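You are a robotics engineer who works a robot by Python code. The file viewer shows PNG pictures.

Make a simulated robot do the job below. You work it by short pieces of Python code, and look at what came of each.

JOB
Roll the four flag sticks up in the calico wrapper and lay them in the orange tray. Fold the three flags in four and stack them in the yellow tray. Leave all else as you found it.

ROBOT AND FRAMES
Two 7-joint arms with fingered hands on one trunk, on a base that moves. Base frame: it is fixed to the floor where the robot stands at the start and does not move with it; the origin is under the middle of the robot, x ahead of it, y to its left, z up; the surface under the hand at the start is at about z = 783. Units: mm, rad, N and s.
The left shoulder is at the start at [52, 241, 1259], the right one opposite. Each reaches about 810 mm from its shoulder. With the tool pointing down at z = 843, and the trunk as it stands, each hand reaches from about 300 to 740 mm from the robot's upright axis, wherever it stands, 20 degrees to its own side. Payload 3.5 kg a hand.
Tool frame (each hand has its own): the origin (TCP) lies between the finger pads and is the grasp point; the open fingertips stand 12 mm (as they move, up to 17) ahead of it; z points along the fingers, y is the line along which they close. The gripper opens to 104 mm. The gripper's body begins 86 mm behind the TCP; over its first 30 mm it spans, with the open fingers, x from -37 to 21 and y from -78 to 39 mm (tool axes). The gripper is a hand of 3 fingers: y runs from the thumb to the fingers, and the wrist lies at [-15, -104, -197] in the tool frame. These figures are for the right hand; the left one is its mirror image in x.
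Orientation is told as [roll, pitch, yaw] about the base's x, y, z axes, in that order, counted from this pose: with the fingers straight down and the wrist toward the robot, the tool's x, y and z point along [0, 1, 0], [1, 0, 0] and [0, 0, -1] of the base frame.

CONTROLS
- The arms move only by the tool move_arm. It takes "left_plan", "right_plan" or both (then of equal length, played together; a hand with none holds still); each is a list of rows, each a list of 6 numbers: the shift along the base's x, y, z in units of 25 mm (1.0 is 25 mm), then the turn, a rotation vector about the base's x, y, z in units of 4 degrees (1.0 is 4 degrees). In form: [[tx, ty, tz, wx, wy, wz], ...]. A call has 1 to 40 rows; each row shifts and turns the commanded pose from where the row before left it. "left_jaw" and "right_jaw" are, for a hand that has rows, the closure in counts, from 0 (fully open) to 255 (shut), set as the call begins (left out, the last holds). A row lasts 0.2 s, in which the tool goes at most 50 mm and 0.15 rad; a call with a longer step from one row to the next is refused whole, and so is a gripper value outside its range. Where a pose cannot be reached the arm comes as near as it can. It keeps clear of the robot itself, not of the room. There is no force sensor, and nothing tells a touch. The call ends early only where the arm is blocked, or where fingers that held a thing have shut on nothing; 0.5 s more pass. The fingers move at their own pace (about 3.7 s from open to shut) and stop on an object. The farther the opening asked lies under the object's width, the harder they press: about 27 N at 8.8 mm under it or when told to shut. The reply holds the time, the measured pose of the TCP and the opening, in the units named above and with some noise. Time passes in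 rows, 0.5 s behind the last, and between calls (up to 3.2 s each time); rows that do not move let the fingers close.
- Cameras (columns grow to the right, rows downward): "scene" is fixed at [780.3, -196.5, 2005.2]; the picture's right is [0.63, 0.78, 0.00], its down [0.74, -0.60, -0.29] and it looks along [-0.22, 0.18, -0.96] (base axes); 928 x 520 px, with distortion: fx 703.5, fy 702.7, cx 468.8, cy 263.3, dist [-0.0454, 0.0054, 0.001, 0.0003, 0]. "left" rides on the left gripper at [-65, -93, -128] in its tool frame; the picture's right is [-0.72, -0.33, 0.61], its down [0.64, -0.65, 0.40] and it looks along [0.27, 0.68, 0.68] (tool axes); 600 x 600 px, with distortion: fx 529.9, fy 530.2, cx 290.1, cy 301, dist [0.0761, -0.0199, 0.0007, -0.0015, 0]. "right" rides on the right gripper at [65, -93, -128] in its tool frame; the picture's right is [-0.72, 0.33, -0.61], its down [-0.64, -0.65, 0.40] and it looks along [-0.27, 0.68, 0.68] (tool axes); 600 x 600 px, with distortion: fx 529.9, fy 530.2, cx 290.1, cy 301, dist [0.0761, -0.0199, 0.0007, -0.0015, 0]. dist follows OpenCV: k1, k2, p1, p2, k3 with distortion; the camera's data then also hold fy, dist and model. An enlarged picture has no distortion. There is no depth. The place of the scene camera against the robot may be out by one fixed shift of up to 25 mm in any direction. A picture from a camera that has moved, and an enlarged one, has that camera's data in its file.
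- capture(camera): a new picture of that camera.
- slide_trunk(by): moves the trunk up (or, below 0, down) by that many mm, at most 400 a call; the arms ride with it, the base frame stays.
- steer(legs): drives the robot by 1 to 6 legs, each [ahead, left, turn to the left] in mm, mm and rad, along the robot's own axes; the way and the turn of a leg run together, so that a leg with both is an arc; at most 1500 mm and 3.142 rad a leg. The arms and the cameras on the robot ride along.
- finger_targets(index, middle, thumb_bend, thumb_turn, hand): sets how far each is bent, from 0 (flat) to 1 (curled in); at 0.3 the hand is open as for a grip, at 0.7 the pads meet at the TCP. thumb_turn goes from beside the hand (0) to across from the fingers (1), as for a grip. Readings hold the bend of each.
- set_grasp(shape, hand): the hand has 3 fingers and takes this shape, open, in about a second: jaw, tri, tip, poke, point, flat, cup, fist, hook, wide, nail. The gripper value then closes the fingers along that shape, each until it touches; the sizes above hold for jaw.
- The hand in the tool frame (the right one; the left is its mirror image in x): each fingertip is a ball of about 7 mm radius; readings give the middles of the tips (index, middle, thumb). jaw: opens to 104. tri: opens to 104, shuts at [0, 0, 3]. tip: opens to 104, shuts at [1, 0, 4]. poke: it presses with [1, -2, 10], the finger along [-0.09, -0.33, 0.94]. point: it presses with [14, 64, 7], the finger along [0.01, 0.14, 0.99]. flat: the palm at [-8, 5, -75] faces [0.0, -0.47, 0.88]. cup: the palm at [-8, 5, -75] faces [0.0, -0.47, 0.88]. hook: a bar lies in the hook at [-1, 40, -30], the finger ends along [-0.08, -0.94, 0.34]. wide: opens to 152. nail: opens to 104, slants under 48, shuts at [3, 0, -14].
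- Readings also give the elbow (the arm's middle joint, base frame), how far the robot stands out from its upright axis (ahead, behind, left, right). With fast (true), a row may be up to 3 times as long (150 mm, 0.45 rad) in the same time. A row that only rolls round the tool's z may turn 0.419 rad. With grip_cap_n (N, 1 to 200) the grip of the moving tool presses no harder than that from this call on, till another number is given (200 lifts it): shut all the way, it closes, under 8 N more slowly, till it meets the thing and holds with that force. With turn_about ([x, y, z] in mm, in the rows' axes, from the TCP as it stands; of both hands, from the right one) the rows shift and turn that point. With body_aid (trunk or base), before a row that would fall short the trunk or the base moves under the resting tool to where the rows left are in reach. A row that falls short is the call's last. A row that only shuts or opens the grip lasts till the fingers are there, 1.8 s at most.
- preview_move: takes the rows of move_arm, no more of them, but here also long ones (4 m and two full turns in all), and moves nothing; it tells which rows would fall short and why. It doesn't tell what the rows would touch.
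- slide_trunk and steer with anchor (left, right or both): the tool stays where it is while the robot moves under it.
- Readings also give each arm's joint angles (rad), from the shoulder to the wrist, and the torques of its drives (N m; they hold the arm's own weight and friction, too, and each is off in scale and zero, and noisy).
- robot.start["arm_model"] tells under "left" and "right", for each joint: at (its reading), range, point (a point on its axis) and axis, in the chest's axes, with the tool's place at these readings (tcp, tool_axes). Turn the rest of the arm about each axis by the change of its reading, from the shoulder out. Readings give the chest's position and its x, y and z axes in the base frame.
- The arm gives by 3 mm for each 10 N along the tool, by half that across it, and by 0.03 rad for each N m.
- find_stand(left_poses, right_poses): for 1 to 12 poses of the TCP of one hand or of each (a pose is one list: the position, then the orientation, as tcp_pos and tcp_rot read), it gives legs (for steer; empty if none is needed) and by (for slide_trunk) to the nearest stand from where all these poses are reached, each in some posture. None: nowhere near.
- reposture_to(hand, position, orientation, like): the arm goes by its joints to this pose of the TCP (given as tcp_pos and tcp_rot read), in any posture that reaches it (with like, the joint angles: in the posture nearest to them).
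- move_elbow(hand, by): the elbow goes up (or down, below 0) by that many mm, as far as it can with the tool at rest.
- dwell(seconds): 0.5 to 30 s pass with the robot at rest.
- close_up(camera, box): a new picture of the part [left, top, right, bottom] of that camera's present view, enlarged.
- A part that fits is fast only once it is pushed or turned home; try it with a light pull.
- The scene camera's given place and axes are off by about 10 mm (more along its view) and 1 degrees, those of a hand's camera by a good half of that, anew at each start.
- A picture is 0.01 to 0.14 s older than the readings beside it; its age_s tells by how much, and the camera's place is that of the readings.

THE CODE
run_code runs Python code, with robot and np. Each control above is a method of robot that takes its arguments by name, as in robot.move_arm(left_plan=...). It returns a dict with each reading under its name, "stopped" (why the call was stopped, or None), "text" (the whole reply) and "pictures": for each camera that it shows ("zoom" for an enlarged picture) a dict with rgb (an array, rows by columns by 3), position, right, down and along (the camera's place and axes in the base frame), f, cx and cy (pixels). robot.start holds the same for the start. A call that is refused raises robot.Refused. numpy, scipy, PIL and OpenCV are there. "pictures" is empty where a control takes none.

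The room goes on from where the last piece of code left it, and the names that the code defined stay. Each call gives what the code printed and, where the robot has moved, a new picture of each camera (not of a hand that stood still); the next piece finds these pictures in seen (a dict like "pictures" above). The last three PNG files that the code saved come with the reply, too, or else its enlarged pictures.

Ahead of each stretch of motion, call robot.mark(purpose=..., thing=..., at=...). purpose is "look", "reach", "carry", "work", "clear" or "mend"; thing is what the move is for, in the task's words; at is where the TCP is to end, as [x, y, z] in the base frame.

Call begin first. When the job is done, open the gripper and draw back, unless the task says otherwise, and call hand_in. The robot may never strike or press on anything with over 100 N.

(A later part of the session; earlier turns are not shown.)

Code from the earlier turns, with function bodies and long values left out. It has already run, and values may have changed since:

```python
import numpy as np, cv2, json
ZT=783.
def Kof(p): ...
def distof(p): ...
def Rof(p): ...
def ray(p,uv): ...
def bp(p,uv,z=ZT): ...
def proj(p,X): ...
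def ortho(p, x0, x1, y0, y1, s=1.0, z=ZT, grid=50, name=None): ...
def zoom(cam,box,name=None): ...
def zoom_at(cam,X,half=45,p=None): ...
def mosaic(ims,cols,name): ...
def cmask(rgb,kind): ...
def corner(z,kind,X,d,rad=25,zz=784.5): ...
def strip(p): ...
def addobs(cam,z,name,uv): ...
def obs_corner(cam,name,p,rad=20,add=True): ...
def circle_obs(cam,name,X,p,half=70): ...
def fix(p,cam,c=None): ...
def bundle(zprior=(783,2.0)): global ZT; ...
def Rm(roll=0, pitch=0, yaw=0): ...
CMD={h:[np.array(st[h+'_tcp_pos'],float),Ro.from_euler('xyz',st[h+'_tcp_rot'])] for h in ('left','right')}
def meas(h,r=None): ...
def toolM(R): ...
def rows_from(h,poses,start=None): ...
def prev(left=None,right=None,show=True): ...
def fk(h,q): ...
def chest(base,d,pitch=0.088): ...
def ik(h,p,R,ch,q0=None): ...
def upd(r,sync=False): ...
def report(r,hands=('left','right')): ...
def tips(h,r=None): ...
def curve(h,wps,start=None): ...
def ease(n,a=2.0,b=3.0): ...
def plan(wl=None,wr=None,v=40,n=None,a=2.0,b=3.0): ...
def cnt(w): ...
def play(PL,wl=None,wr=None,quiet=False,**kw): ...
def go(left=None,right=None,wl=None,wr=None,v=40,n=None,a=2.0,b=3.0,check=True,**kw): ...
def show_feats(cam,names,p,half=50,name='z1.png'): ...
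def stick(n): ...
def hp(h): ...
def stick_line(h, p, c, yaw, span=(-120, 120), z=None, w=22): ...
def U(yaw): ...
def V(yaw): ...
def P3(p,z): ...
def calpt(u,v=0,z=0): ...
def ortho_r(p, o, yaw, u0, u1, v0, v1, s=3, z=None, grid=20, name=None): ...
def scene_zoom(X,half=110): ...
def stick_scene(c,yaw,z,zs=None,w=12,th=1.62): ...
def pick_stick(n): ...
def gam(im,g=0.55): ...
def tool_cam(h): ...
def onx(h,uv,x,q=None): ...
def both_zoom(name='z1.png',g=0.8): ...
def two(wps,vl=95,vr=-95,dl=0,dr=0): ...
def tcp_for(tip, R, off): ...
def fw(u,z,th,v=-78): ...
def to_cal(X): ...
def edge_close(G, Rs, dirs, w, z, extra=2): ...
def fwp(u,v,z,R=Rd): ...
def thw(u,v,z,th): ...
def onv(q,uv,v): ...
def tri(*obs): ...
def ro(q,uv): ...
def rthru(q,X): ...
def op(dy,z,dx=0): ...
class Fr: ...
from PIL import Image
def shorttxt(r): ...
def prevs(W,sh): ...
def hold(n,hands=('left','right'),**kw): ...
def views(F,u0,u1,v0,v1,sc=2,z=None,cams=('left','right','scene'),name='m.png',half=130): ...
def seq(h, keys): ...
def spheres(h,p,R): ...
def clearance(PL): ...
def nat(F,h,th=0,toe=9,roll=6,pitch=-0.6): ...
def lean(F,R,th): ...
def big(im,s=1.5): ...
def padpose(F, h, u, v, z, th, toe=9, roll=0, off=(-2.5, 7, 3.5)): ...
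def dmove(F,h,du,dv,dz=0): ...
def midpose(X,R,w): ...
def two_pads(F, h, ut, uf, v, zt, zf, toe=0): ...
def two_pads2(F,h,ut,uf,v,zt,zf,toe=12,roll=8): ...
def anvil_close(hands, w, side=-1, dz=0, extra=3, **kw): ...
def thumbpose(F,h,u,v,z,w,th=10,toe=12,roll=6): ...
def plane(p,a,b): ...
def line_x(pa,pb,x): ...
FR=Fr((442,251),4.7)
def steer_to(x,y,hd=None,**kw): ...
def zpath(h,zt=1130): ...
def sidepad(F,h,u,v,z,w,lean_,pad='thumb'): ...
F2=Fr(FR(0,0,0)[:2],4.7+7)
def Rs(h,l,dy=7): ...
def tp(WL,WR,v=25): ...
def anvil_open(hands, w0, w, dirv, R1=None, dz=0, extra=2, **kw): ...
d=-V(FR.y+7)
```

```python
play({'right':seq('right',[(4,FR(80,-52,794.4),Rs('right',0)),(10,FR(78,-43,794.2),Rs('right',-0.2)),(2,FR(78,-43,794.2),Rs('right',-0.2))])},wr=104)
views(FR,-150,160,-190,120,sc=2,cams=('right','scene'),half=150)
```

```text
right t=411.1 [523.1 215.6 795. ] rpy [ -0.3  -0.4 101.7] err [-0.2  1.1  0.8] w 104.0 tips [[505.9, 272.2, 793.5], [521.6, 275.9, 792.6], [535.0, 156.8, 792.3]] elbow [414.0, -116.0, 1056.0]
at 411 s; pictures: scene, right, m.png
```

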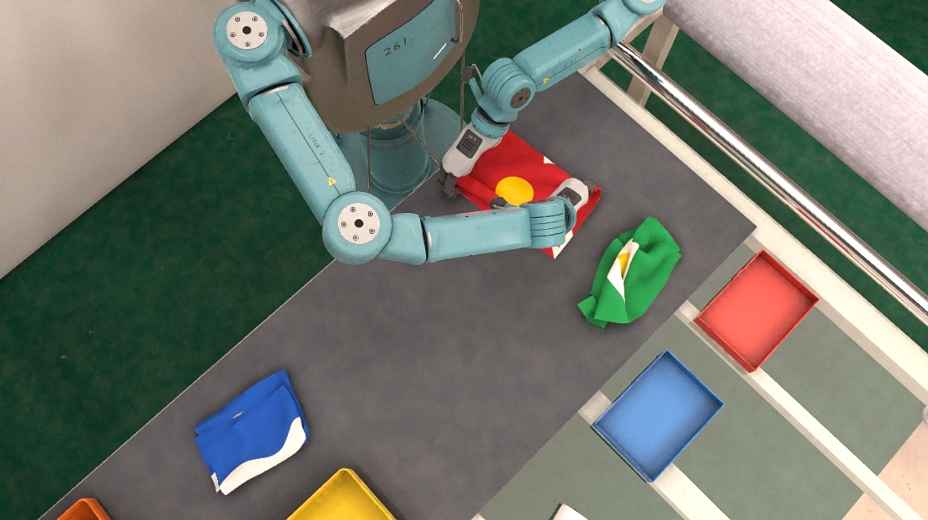

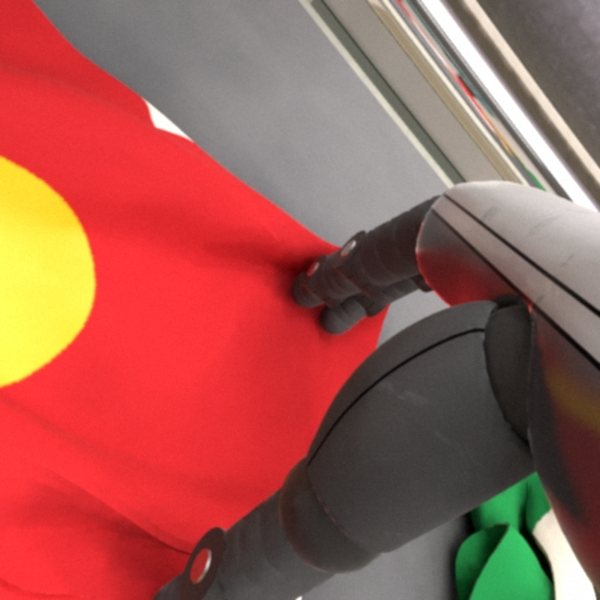

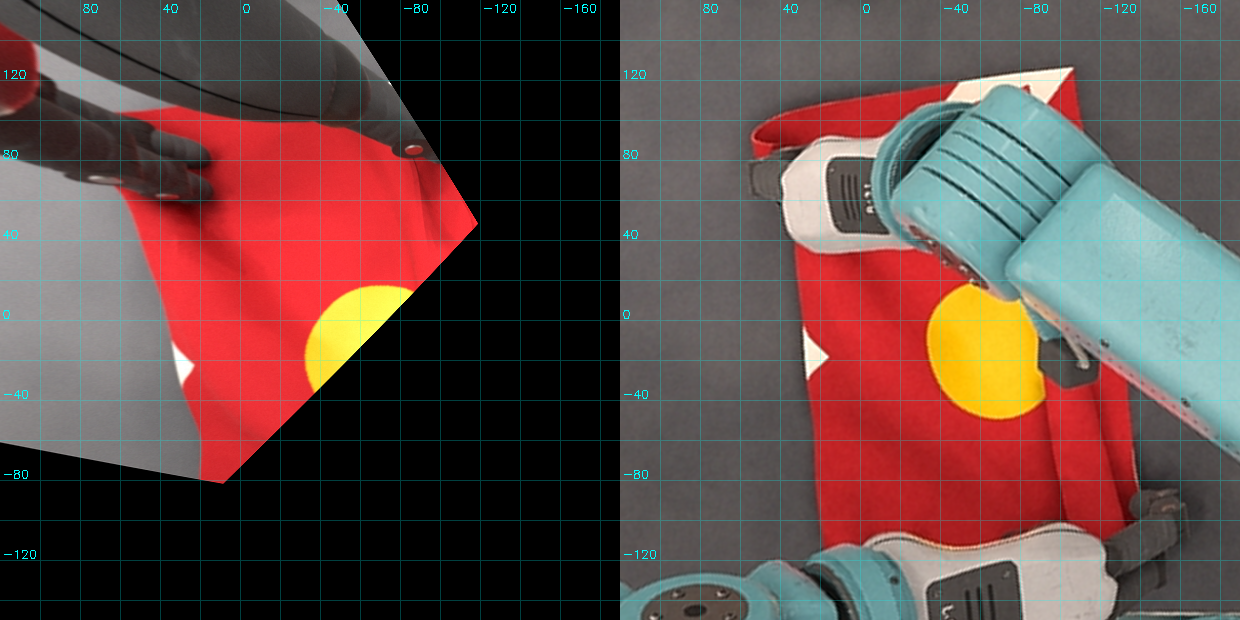

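```python
robot.mark(purpose='reach',thing='red flag',at=[float(x) for x in FR(60,45,900)])
WL=[(FR(-104,-120,ZT+50),Rs('left',0)),(FR(-70,-40,905),Rs('left',0,25)),(FR(50,55,905),nat(F2,'left',0,10,6))]
WR=[(FR(78,-44,ZT+55),Rs('right',0)),(FR(85,-85,900),Rs('right',0,-20)),(FR(75,-115,905),nat(F2,'right',0,10,6))]
PL,n,t,c=tp(WL,WR,v=40); print(n,t,clearance(PL))
```

```text
16 OK [70, 71, 65, 62, 67, 75, 76, 71, 73, 80, 90, 101, 92, 74, 63, 60]
at 411 s; pictures: scene
```

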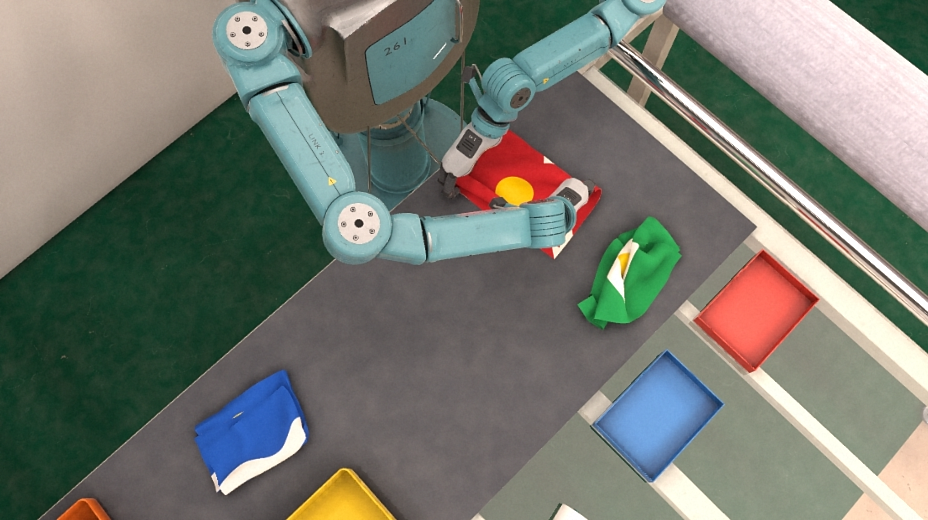

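```python
play(PL,wl=56)
views(FR,-150,160,-190,120,sc=2,cams=('left','right','scene'),half=150)
```

```text
left t=414.8 [486.9 310.9 905. ] rpy [-6.1 -0.8  1.8] err [-0.4  1.   0. ] w 52.8 tips [[521.5, 305.6, 901.9], [521.2, 322.8, 900.5], [451.6, 309.5, 901.7]] elbow [300.0, 609.0, 1057.0]
right t=414.8 [526.  144.1 905.6] rpy [ 6.  -0.4 21.6] err [-0.2  1.6  0.6] w 104.0 tips [[578.7, 171.0, 904.7], [585.0, 156.3, 902.0], [470.0, 122.5, 902.9]] elbow [400.0, -201.0, 1145.0]
at 415 s; pictures: scene, right, left, m.png
```

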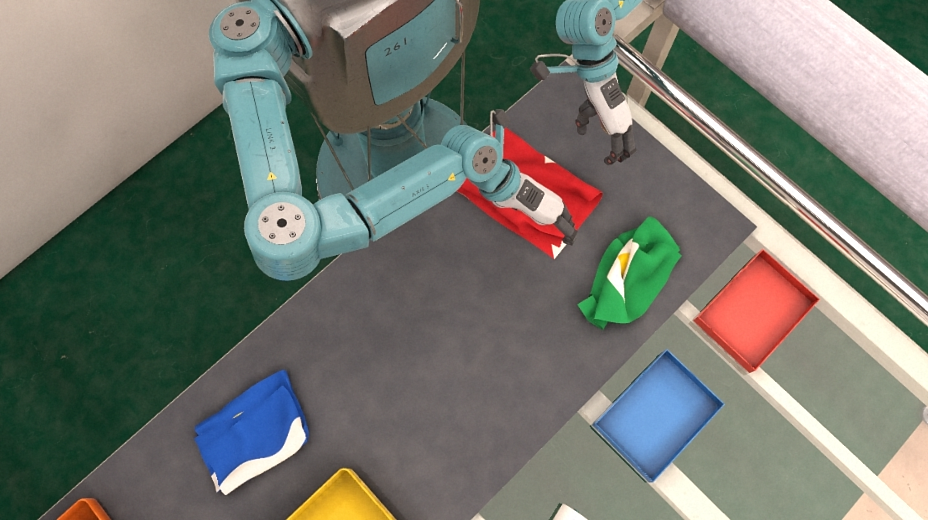

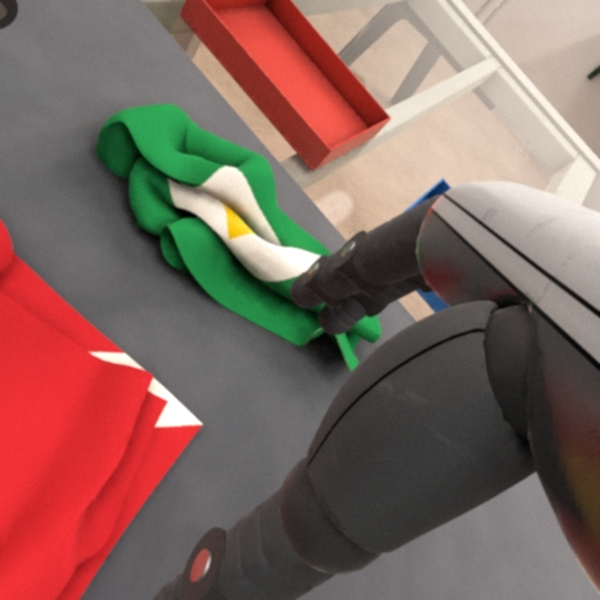

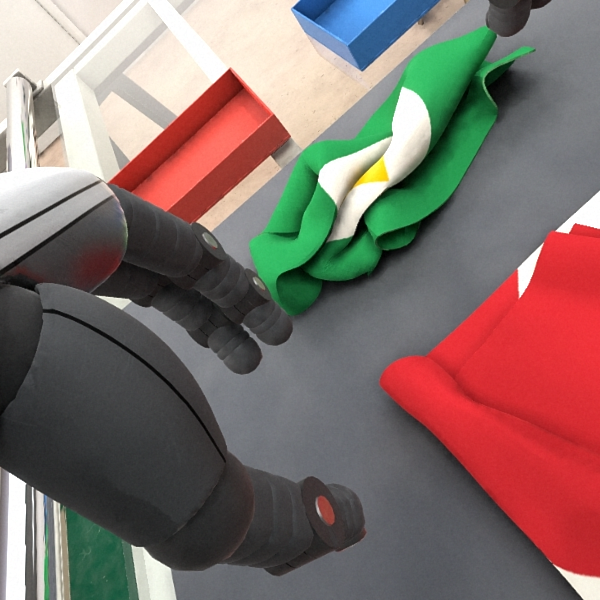

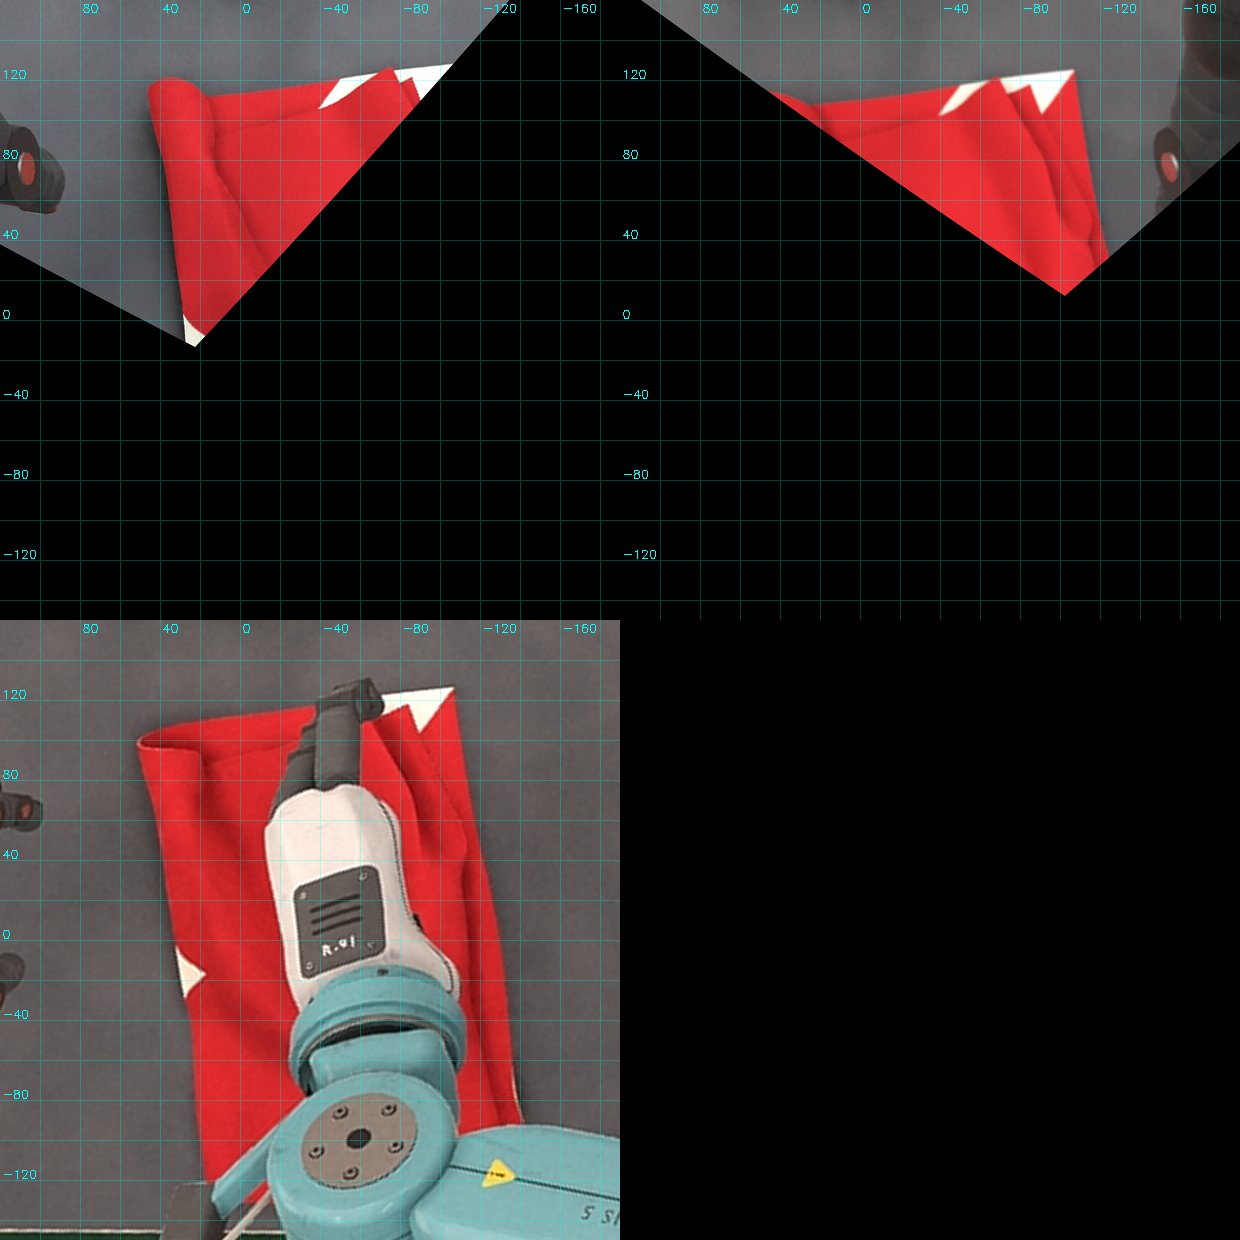

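```python
FRr=Fr(FR(4,-121,0)[:2],4.7+9.5); FRl=Fr(FR(-9,17,0)[:2],4.7+8)
(pl,Rl_),wl_=two_pads2(FRl,'left',-32,32,0,791.6,791.6,toe=10,roll=6)
(pr,Rr_),wr_=two_pads2(FRr,'right',-32,32,0,790.6,790.6,toe=10,roll=6)
print(FR.inv(pl),FR.inv(pr),wl_,wr_,Rl_.as_euler('xyz',degrees=True),Rr_.as_euler('xyz',degrees=True))
up=np.array([0,0,1.])
PL,n,t,c=tp([(pl+45*up,Rl_),(pl,Rl_)],[(pr+45*up,Rr_),(pr,Rr_)]); print(n,t,clearance(PL))
robot.mark(purpose='reach',thing='red flag',at=[float(x) for x in pr])
if t=='OK' and c>10:
    go([(pl+45*up,Rl_)],[(pr+45*up,Rr_)],wl=wl_,wr=wr_,v=20)
    views(FR,-150,160,-190,120,sc=2,cams=('left','right','scene'),half=150)
```

```text
[ -8.75870066  11.76613985 795.35686297] [   2.65627917 -115.93581874  794.35686297] 49.5 49.5 [-6.        -1.0294216  2.7      ] [ 6.        -1.0294216 24.2      ]
9 OK [57, 48, 37, 27, 20, 19, 19, 19, 19]
left t=417.0 [431.9 262.5 840. ] rpy [-6.1 -0.8  2.8] err [-0.4  0.5 -0.4] w 49.6 tips [[463.8, 257.3, 837.2], [463.4, 273.9, 835.2], [398.8, 260.0, 837.0]] elbow [308.0, 571.0, 1007.0]
right t=417.0 [453.7 136.7 839.6] rpy [ 6.1 -0.9 24. ] err [-0.4  1.   0.2] w 49.4 tips [[480.3, 155.0, 836.3], [487.0, 140.3, 834.4], [423.1, 123.7, 835.2]] elbow [393.0, -211.0, 1099.0]
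at 417 s; pictures: scene, right, left, m.png
```

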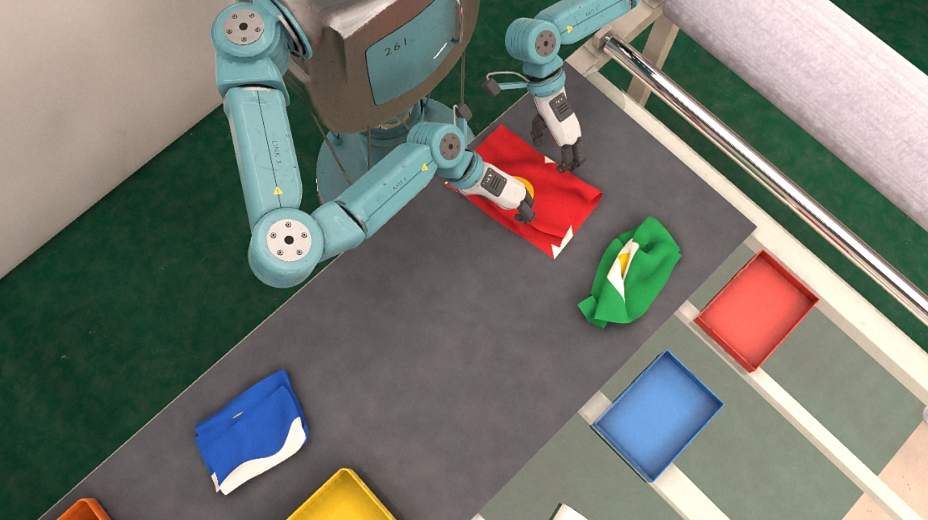

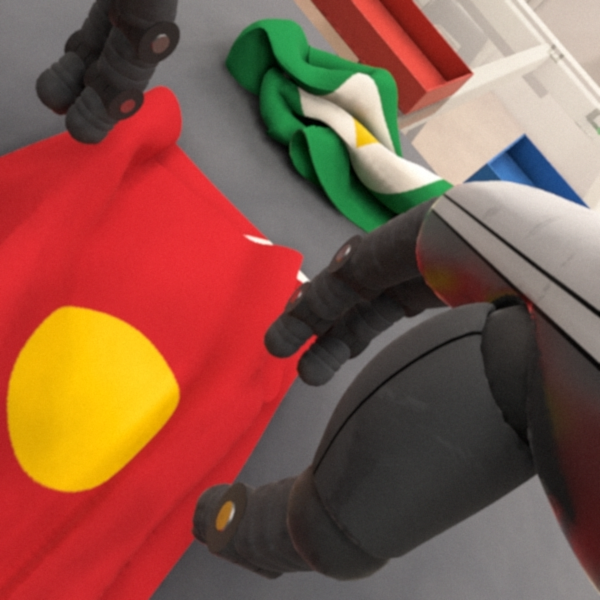

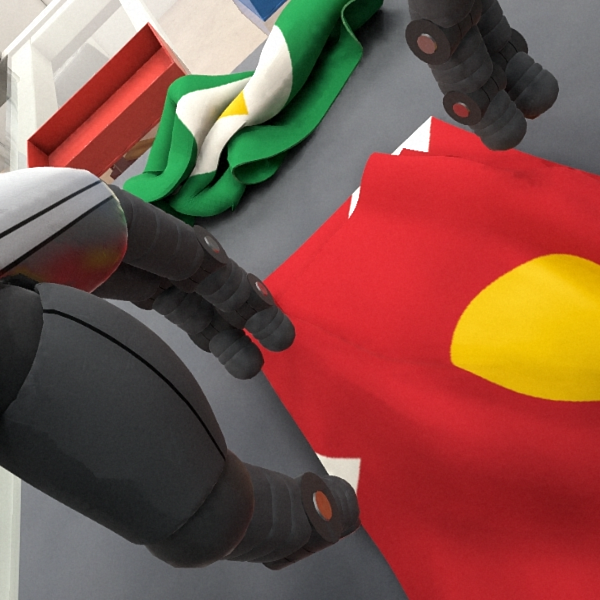

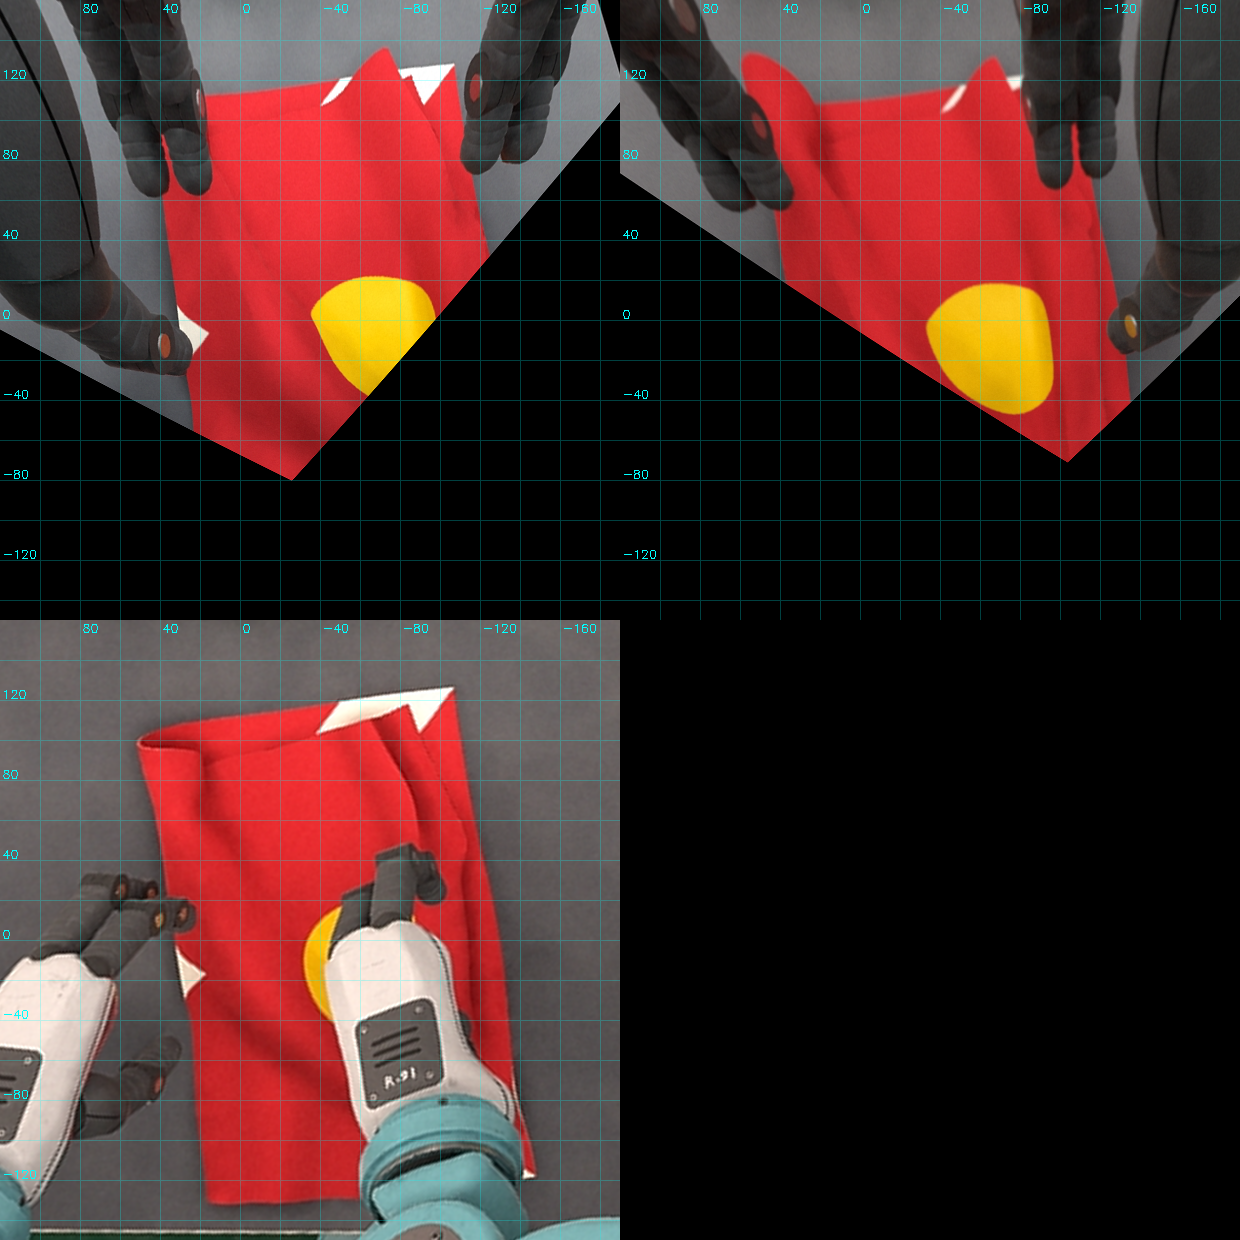

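```python
def zview(h,F,u0,u1,v0,v1,sc=5,z=None,enh=True,pts=()):
    p=fix(hp(h),h); X=np.array([F(u,v,ZT) for u in(u0,u1) for v in (v0,v1)]); uv=proj(p,X)
    W,H=p['rgb'].shape[1],p['rgb'].shape[0]
    uv=uv[uv[:,0]>-5e3]
    b=[max(0,uv[:,0].min()-5),max(0,uv[:,1].min()-5),min(W,uv[:,0].max()+5),min(H,uv[:,1].max()+5)]
    q=fix(zoom(h,b),h)
    if enh:
        g=q['rgb'].max(2).astype(np.float32); g=cv2.GaussianBlur(g,(0,0),1.5); d=g-cv2.GaussianBlur(g,(0,0),14)
        q=dict(q); q['rgb']=np.clip(q['rgb']*0.75+d[...,None]*7+25,0,255).astype(np.uint8)
    im=np.ascontiguousarray(F.view(q,u0,u1,v0,v1,sc=sc,z=z))
    for (u,v) in pts: cv2.circle(im,(int((v1-v)*sc),int((u1-u)*sc)),int(2*sc),(0,255,255),1)
    return im
pts=[FR.inv(t)[:2] for t in tips('right')]; print(np.round(pts,1))
a=zview('right',FR,-60,80,-160,-60,5,pts=pts)
ptl=[FR.inv(t)[:2] for t in tips('left')]; print(np.round(ptl,1))
b=zview('left',FR,-70,70,-40,60,5,pts=ptl)
mosaic([a,b],2,'m.png')
```

```text
[[  30.3  -98.8]
 [  35.8 -114. ]
 [ -29.2 -125.4]]
[[ 22.3   4.5]
 [ 23.2  21. ]
 [-42.3  12.5]]
at 417 s; pictures: m.png
```

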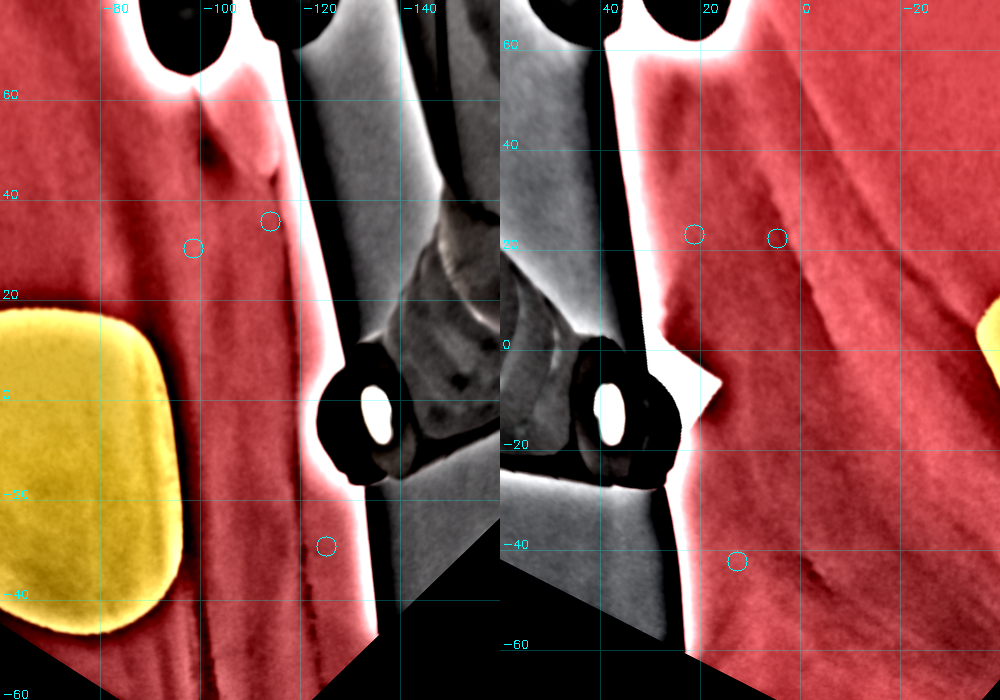

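```python
FRr=Fr(FR(3.5,-124.2,0)[:2],4.7+6.2); FRl=Fr(FR(-8,18.5,0)[:2],4.7+8)
(pl,Rl_),wl_=two_pads2(FRl,'left',-32,32,0,791.3,791.3,toe=10,roll=6)
(pr,Rr_),wr_=two_pads2(FRr,'right',-32,32,0,790.3,790.3,toe=10,roll=6)
go([(pl+12*up,Rl_),(pl,Rl_)],[(pr+12*up,Rr_),(pr,Rr_)],v=14)
print(np.round([FR.inv(t) for t in tips('right')],1),np.round([FR.inv(t) for t in tips('left')],1))
a=zview('right',FR,-60,80,-160,-60,5,pts=[FR.inv(t)[:2] for t in tips('right')],enh=False)
mosaic([a,hp('right')['rgb']],2,'m.png')
```

```text
left t=418.7 [433.4 264.6 796.3] rpy [-6.  -1.   2.8] err [0.2 1.  1.2] w 49.6 tips [[465.3, 259.4, 793.6], [463.9, 276.2, 792.2], [400.3, 262.1, 793.2]] elbow [296.0, 574.0, 991.0]
right t=418.7 [454.  134.3 796. ] rpy [ 6.1 -1.1 21.1] err [-0.2  1.8  1.9] w 49.4 tips [[481.5, 151.3, 792.8], [487.3, 134.6, 792.4], [422.8, 122.8, 791.5]] elbow [390.0, -205.0, 1070.0]
[[  31.2 -102.6  792.8]
 [  35.6 -119.7  792.4]
 [ -29.6 -126.2  791.5]] [[ 24.    6.4 793.6]
 [ 23.9  23.3 792.2]
 [-40.6  14.5 793.2]]
at 419 s; pictures: scene, right, left, m.png
```

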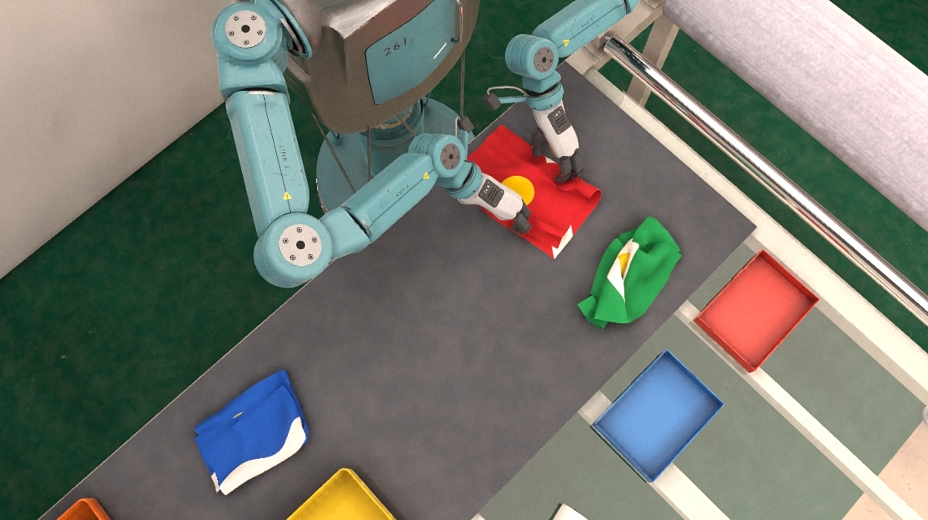

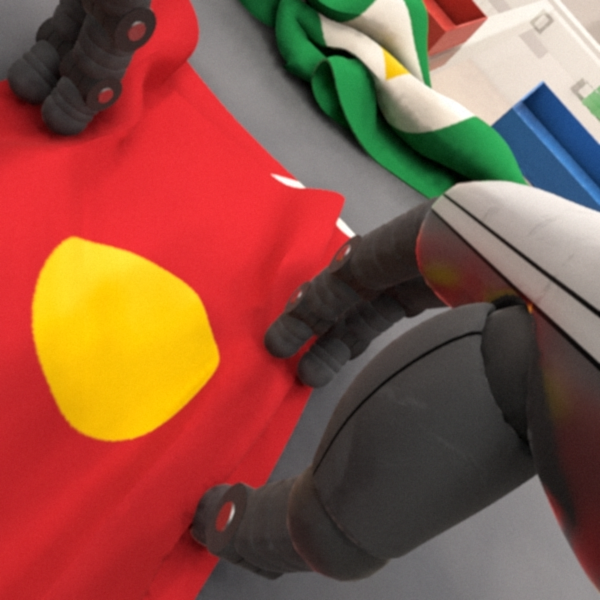

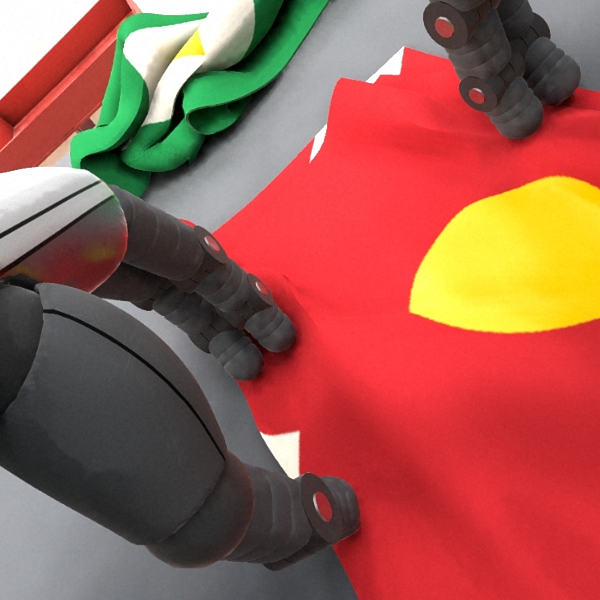

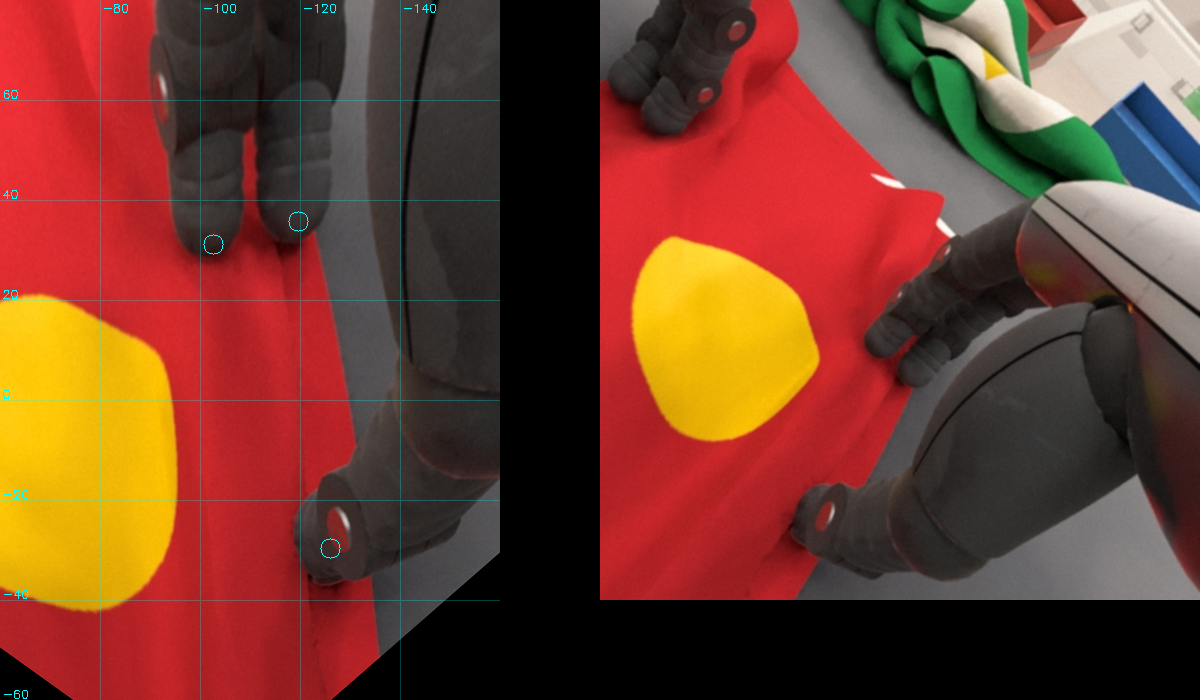

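```python
robot.mark(purpose='work',thing='red flag',at=[float(x) for x in pr])
hold(11,wl=0,wr=0)
mosaic([hp('left')['rgb'],hp('right')['rgb']],2,'c.png')
views(FR,-150,160,-190,120,sc=2,cams=('scene',),half=150)
```

```text
left t=423.3 [433.4 263.5 796.7] rpy [-6.2 -1.1  2.7] err [ 0.2 -0.1  1.6] w 1.6 tips [[434.8, 257.9, 793.2], [446.8, 274.6, 791.6], [421.5, 263.2, 792.4]] elbow [296.0, 573.0, 991.0]
right t=423.3 [454.  134.1 796. ] rpy [ 6.1 -1.  21.1] err [-0.2  1.6  1.9] w 0.0 tips [[454.0, 142.3, 793.1], [460.4, 125.0, 792.7], [449.2, 132.2, 793.8]] elbow [390.0, -205.0, 1070.0]
at 423 s; pictures: scene, right, left, c.png, m.png
```

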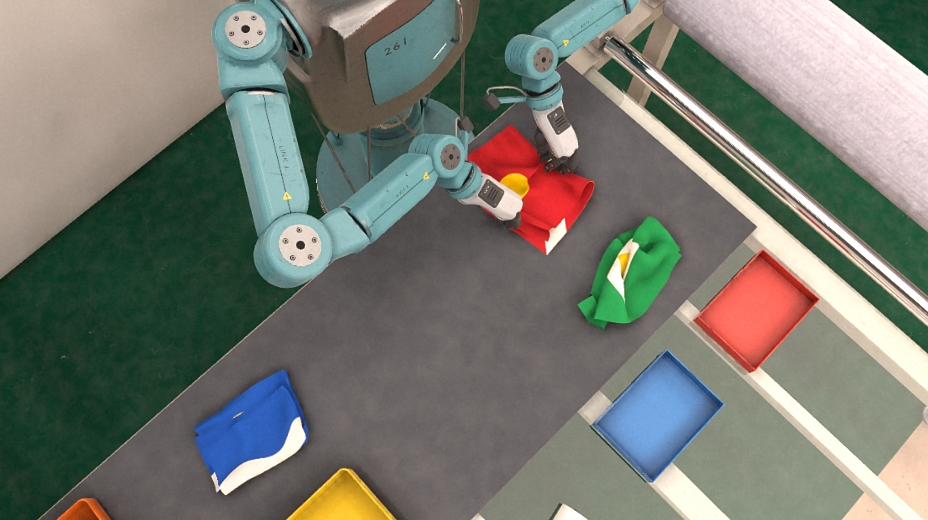

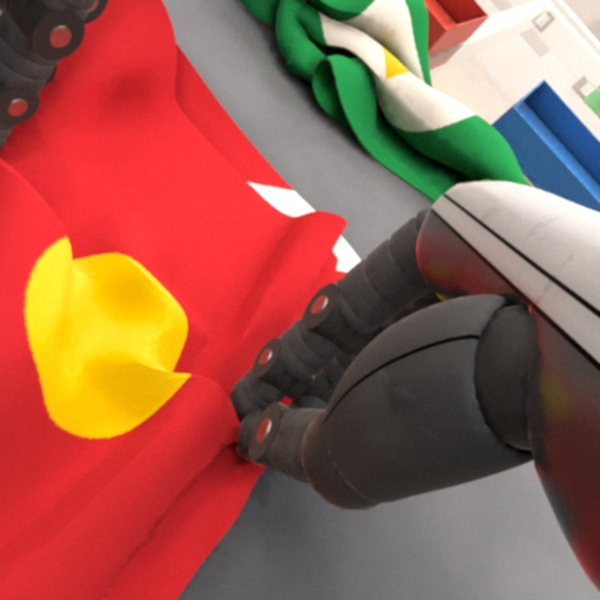

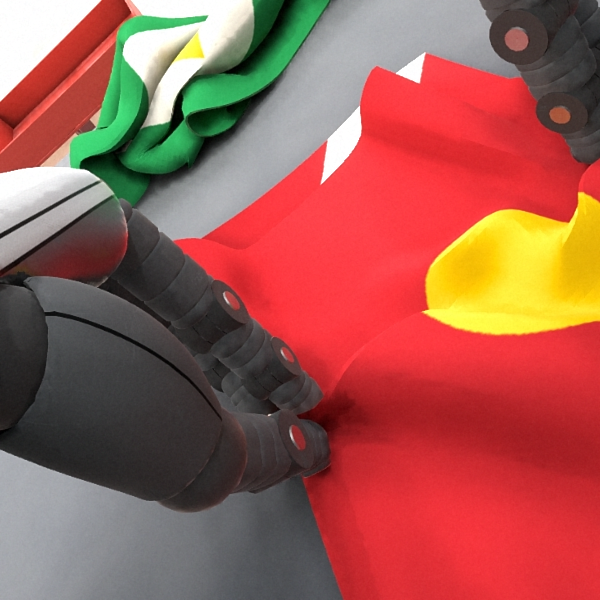

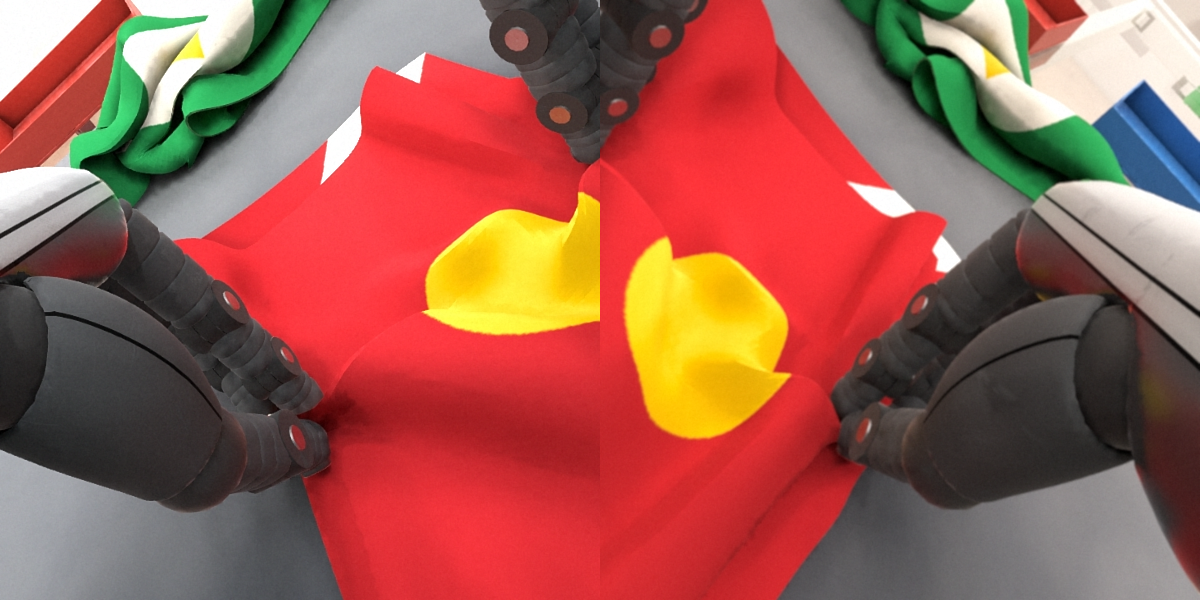

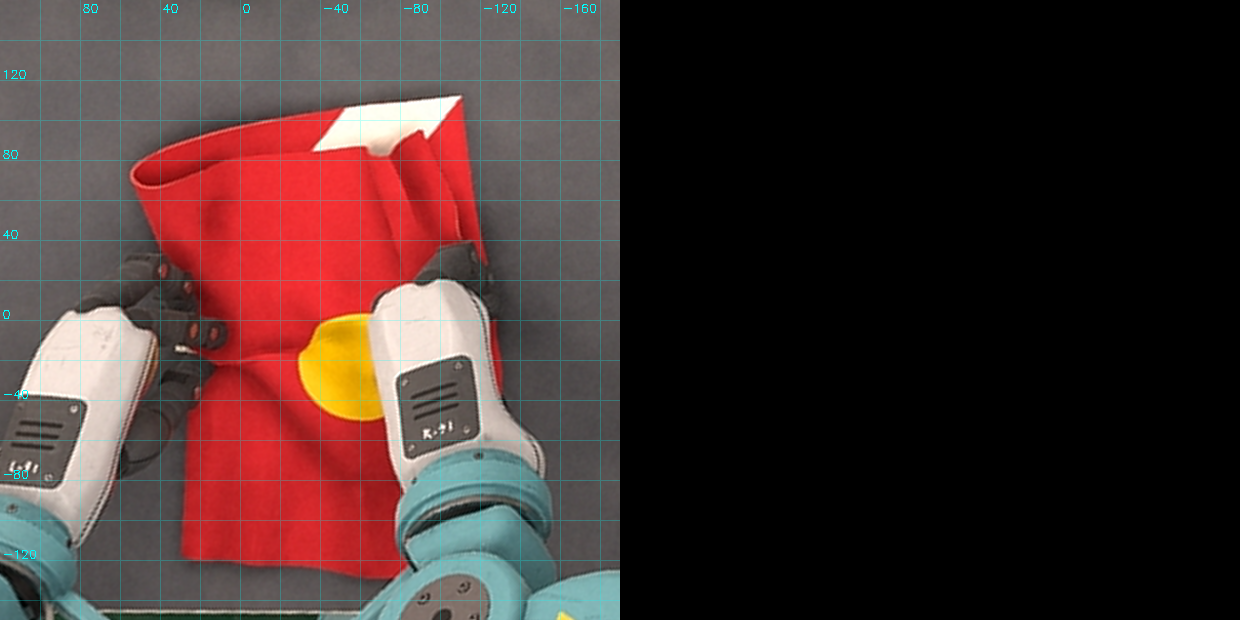

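```python
z1=zoom('left',[220,330,400,510])['rgb']; z2=zoom('right',[160,330,340,510])['rgb']
go([CMD['left'][0]+30*up],[CMD['right'][0]+30*up],v=9)
z3=zoom('left',[220,330,400,510])['rgb']; z4=zoom('right',[160,330,340,510])['rgb']
mosaic([gam(z1,.7),gam(z2,.7),gam(z3,.7),gam(z4,.7)],2,'c.png')
views(FR,-150,160,-190,120,sc=2,cams=('scene',),half=150)
```

```text
left t=425.0 [433.1 264.4 824.8] rpy [-6.  -1.   2.8] err [-0.1  0.8 -0.3] w 0.0 tips [[434.8, 256.7, 821.4], [444.4, 275.5, 819.5], [422.7, 263.8, 821.2]] elbow [303.0, 573.0, 1001.0]
right t=425.0 [454.  133.4 824.5] rpy [ 6.1 -0.9 21.1] err [-0.2  0.9  0.4] w 0.0 tips [[454.0, 140.1, 820.9], [461.6, 125.5, 820.7], [448.8, 129.8, 822.3]] elbow [392.0, -209.0, 1086.0]
at 425 s; pictures: scene, right, left, c.png, m.png
```

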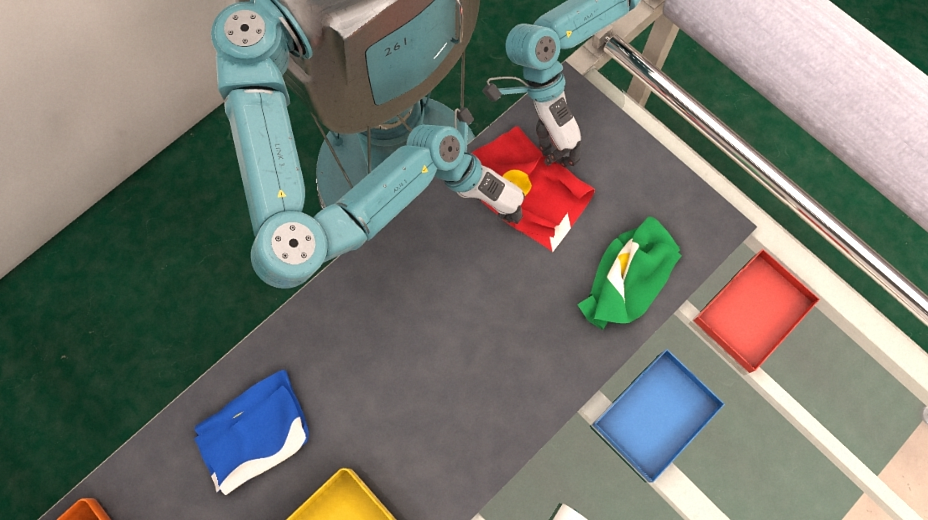

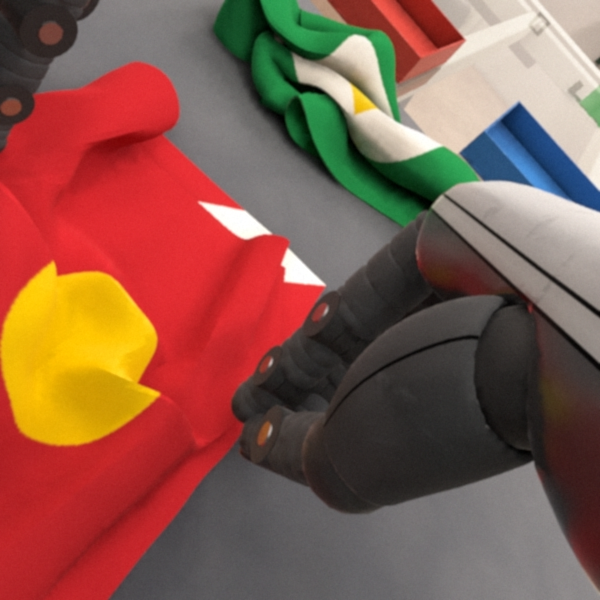

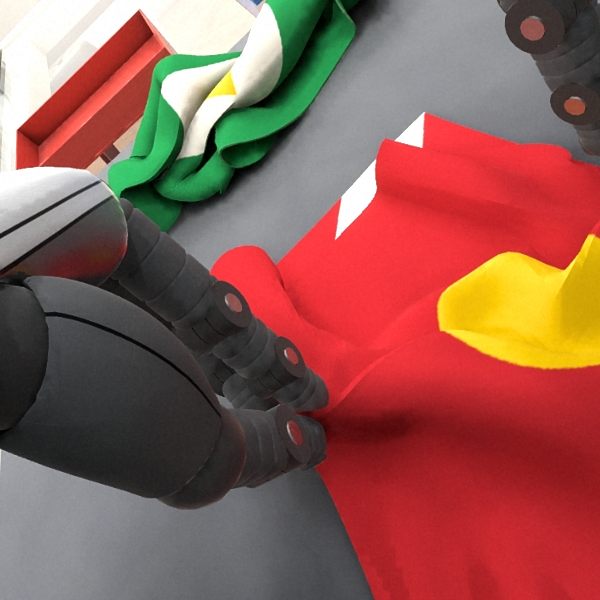

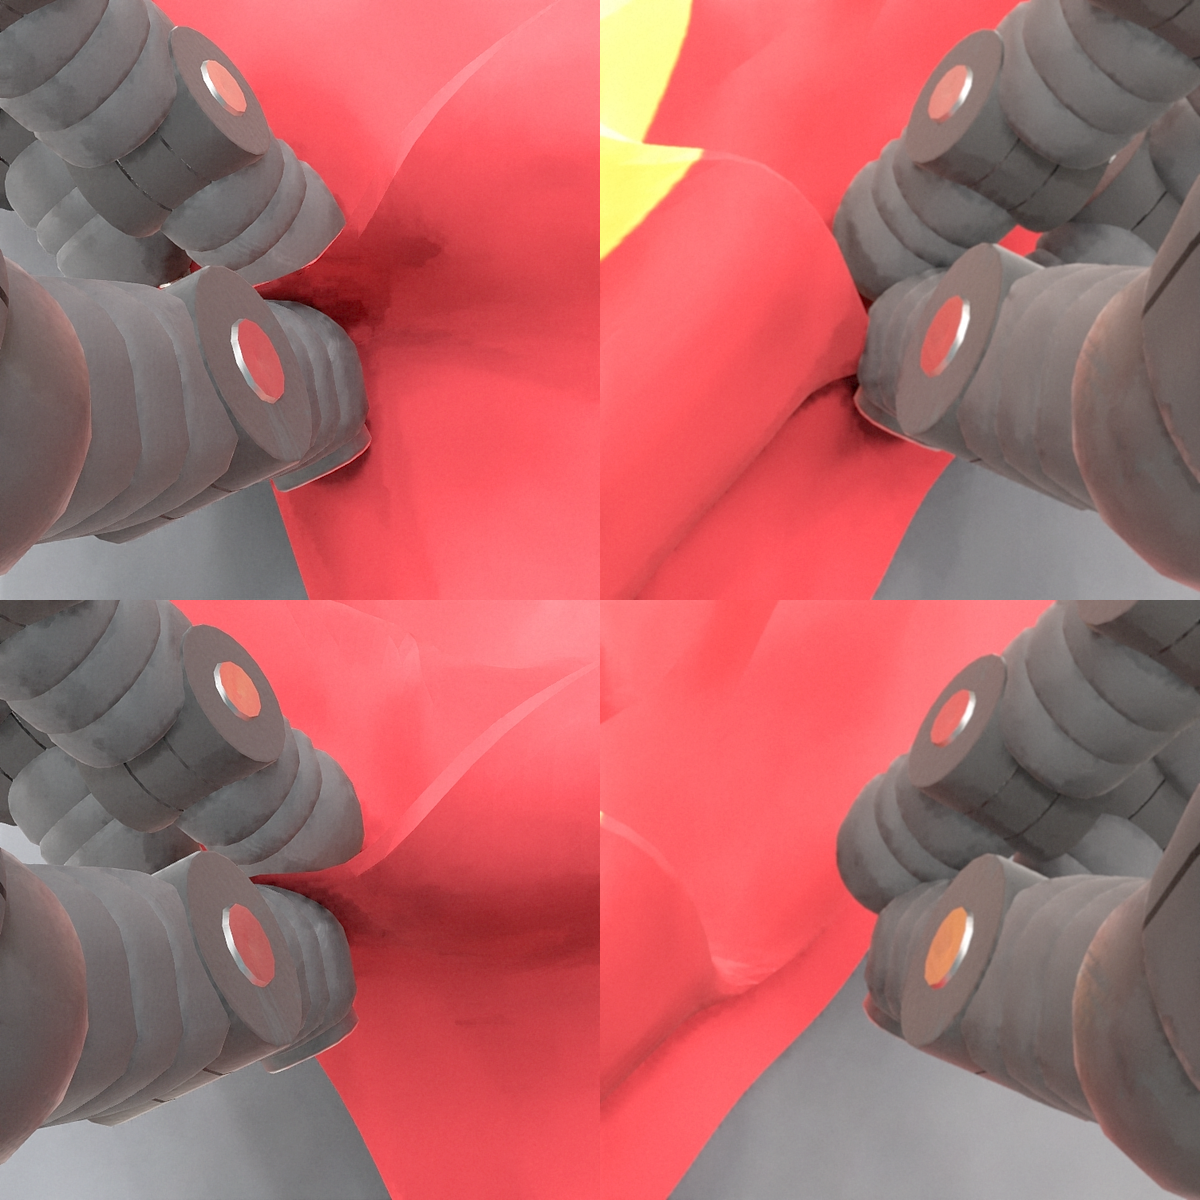

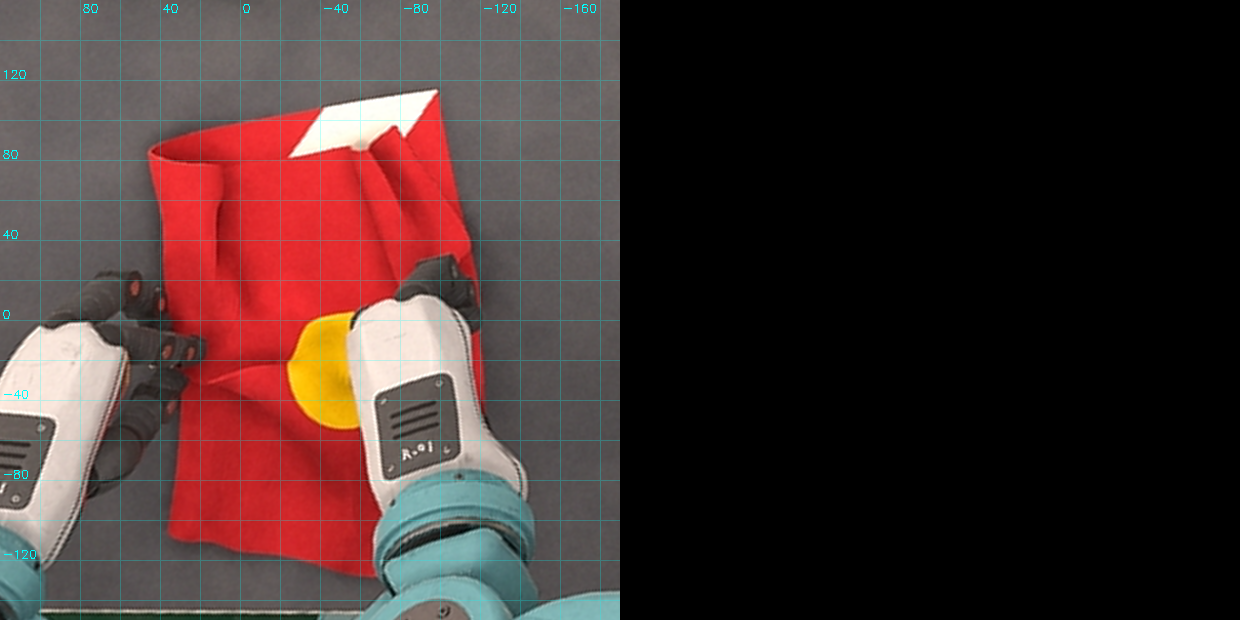

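```python
a=zview('right',FR,-70,70,-150,-50,5,enh=False)
b=zview('right',FR,-70,70,-150,-50,5,enh=True)
mosaic([a,b],2,'m.png')
z=zoom('right',[0,300,300,600]); Image.fromarray(gam(z['rgb'],1.6)).save('a.png')
```

```text
at 425 s; pictures: m.png, a.png
```

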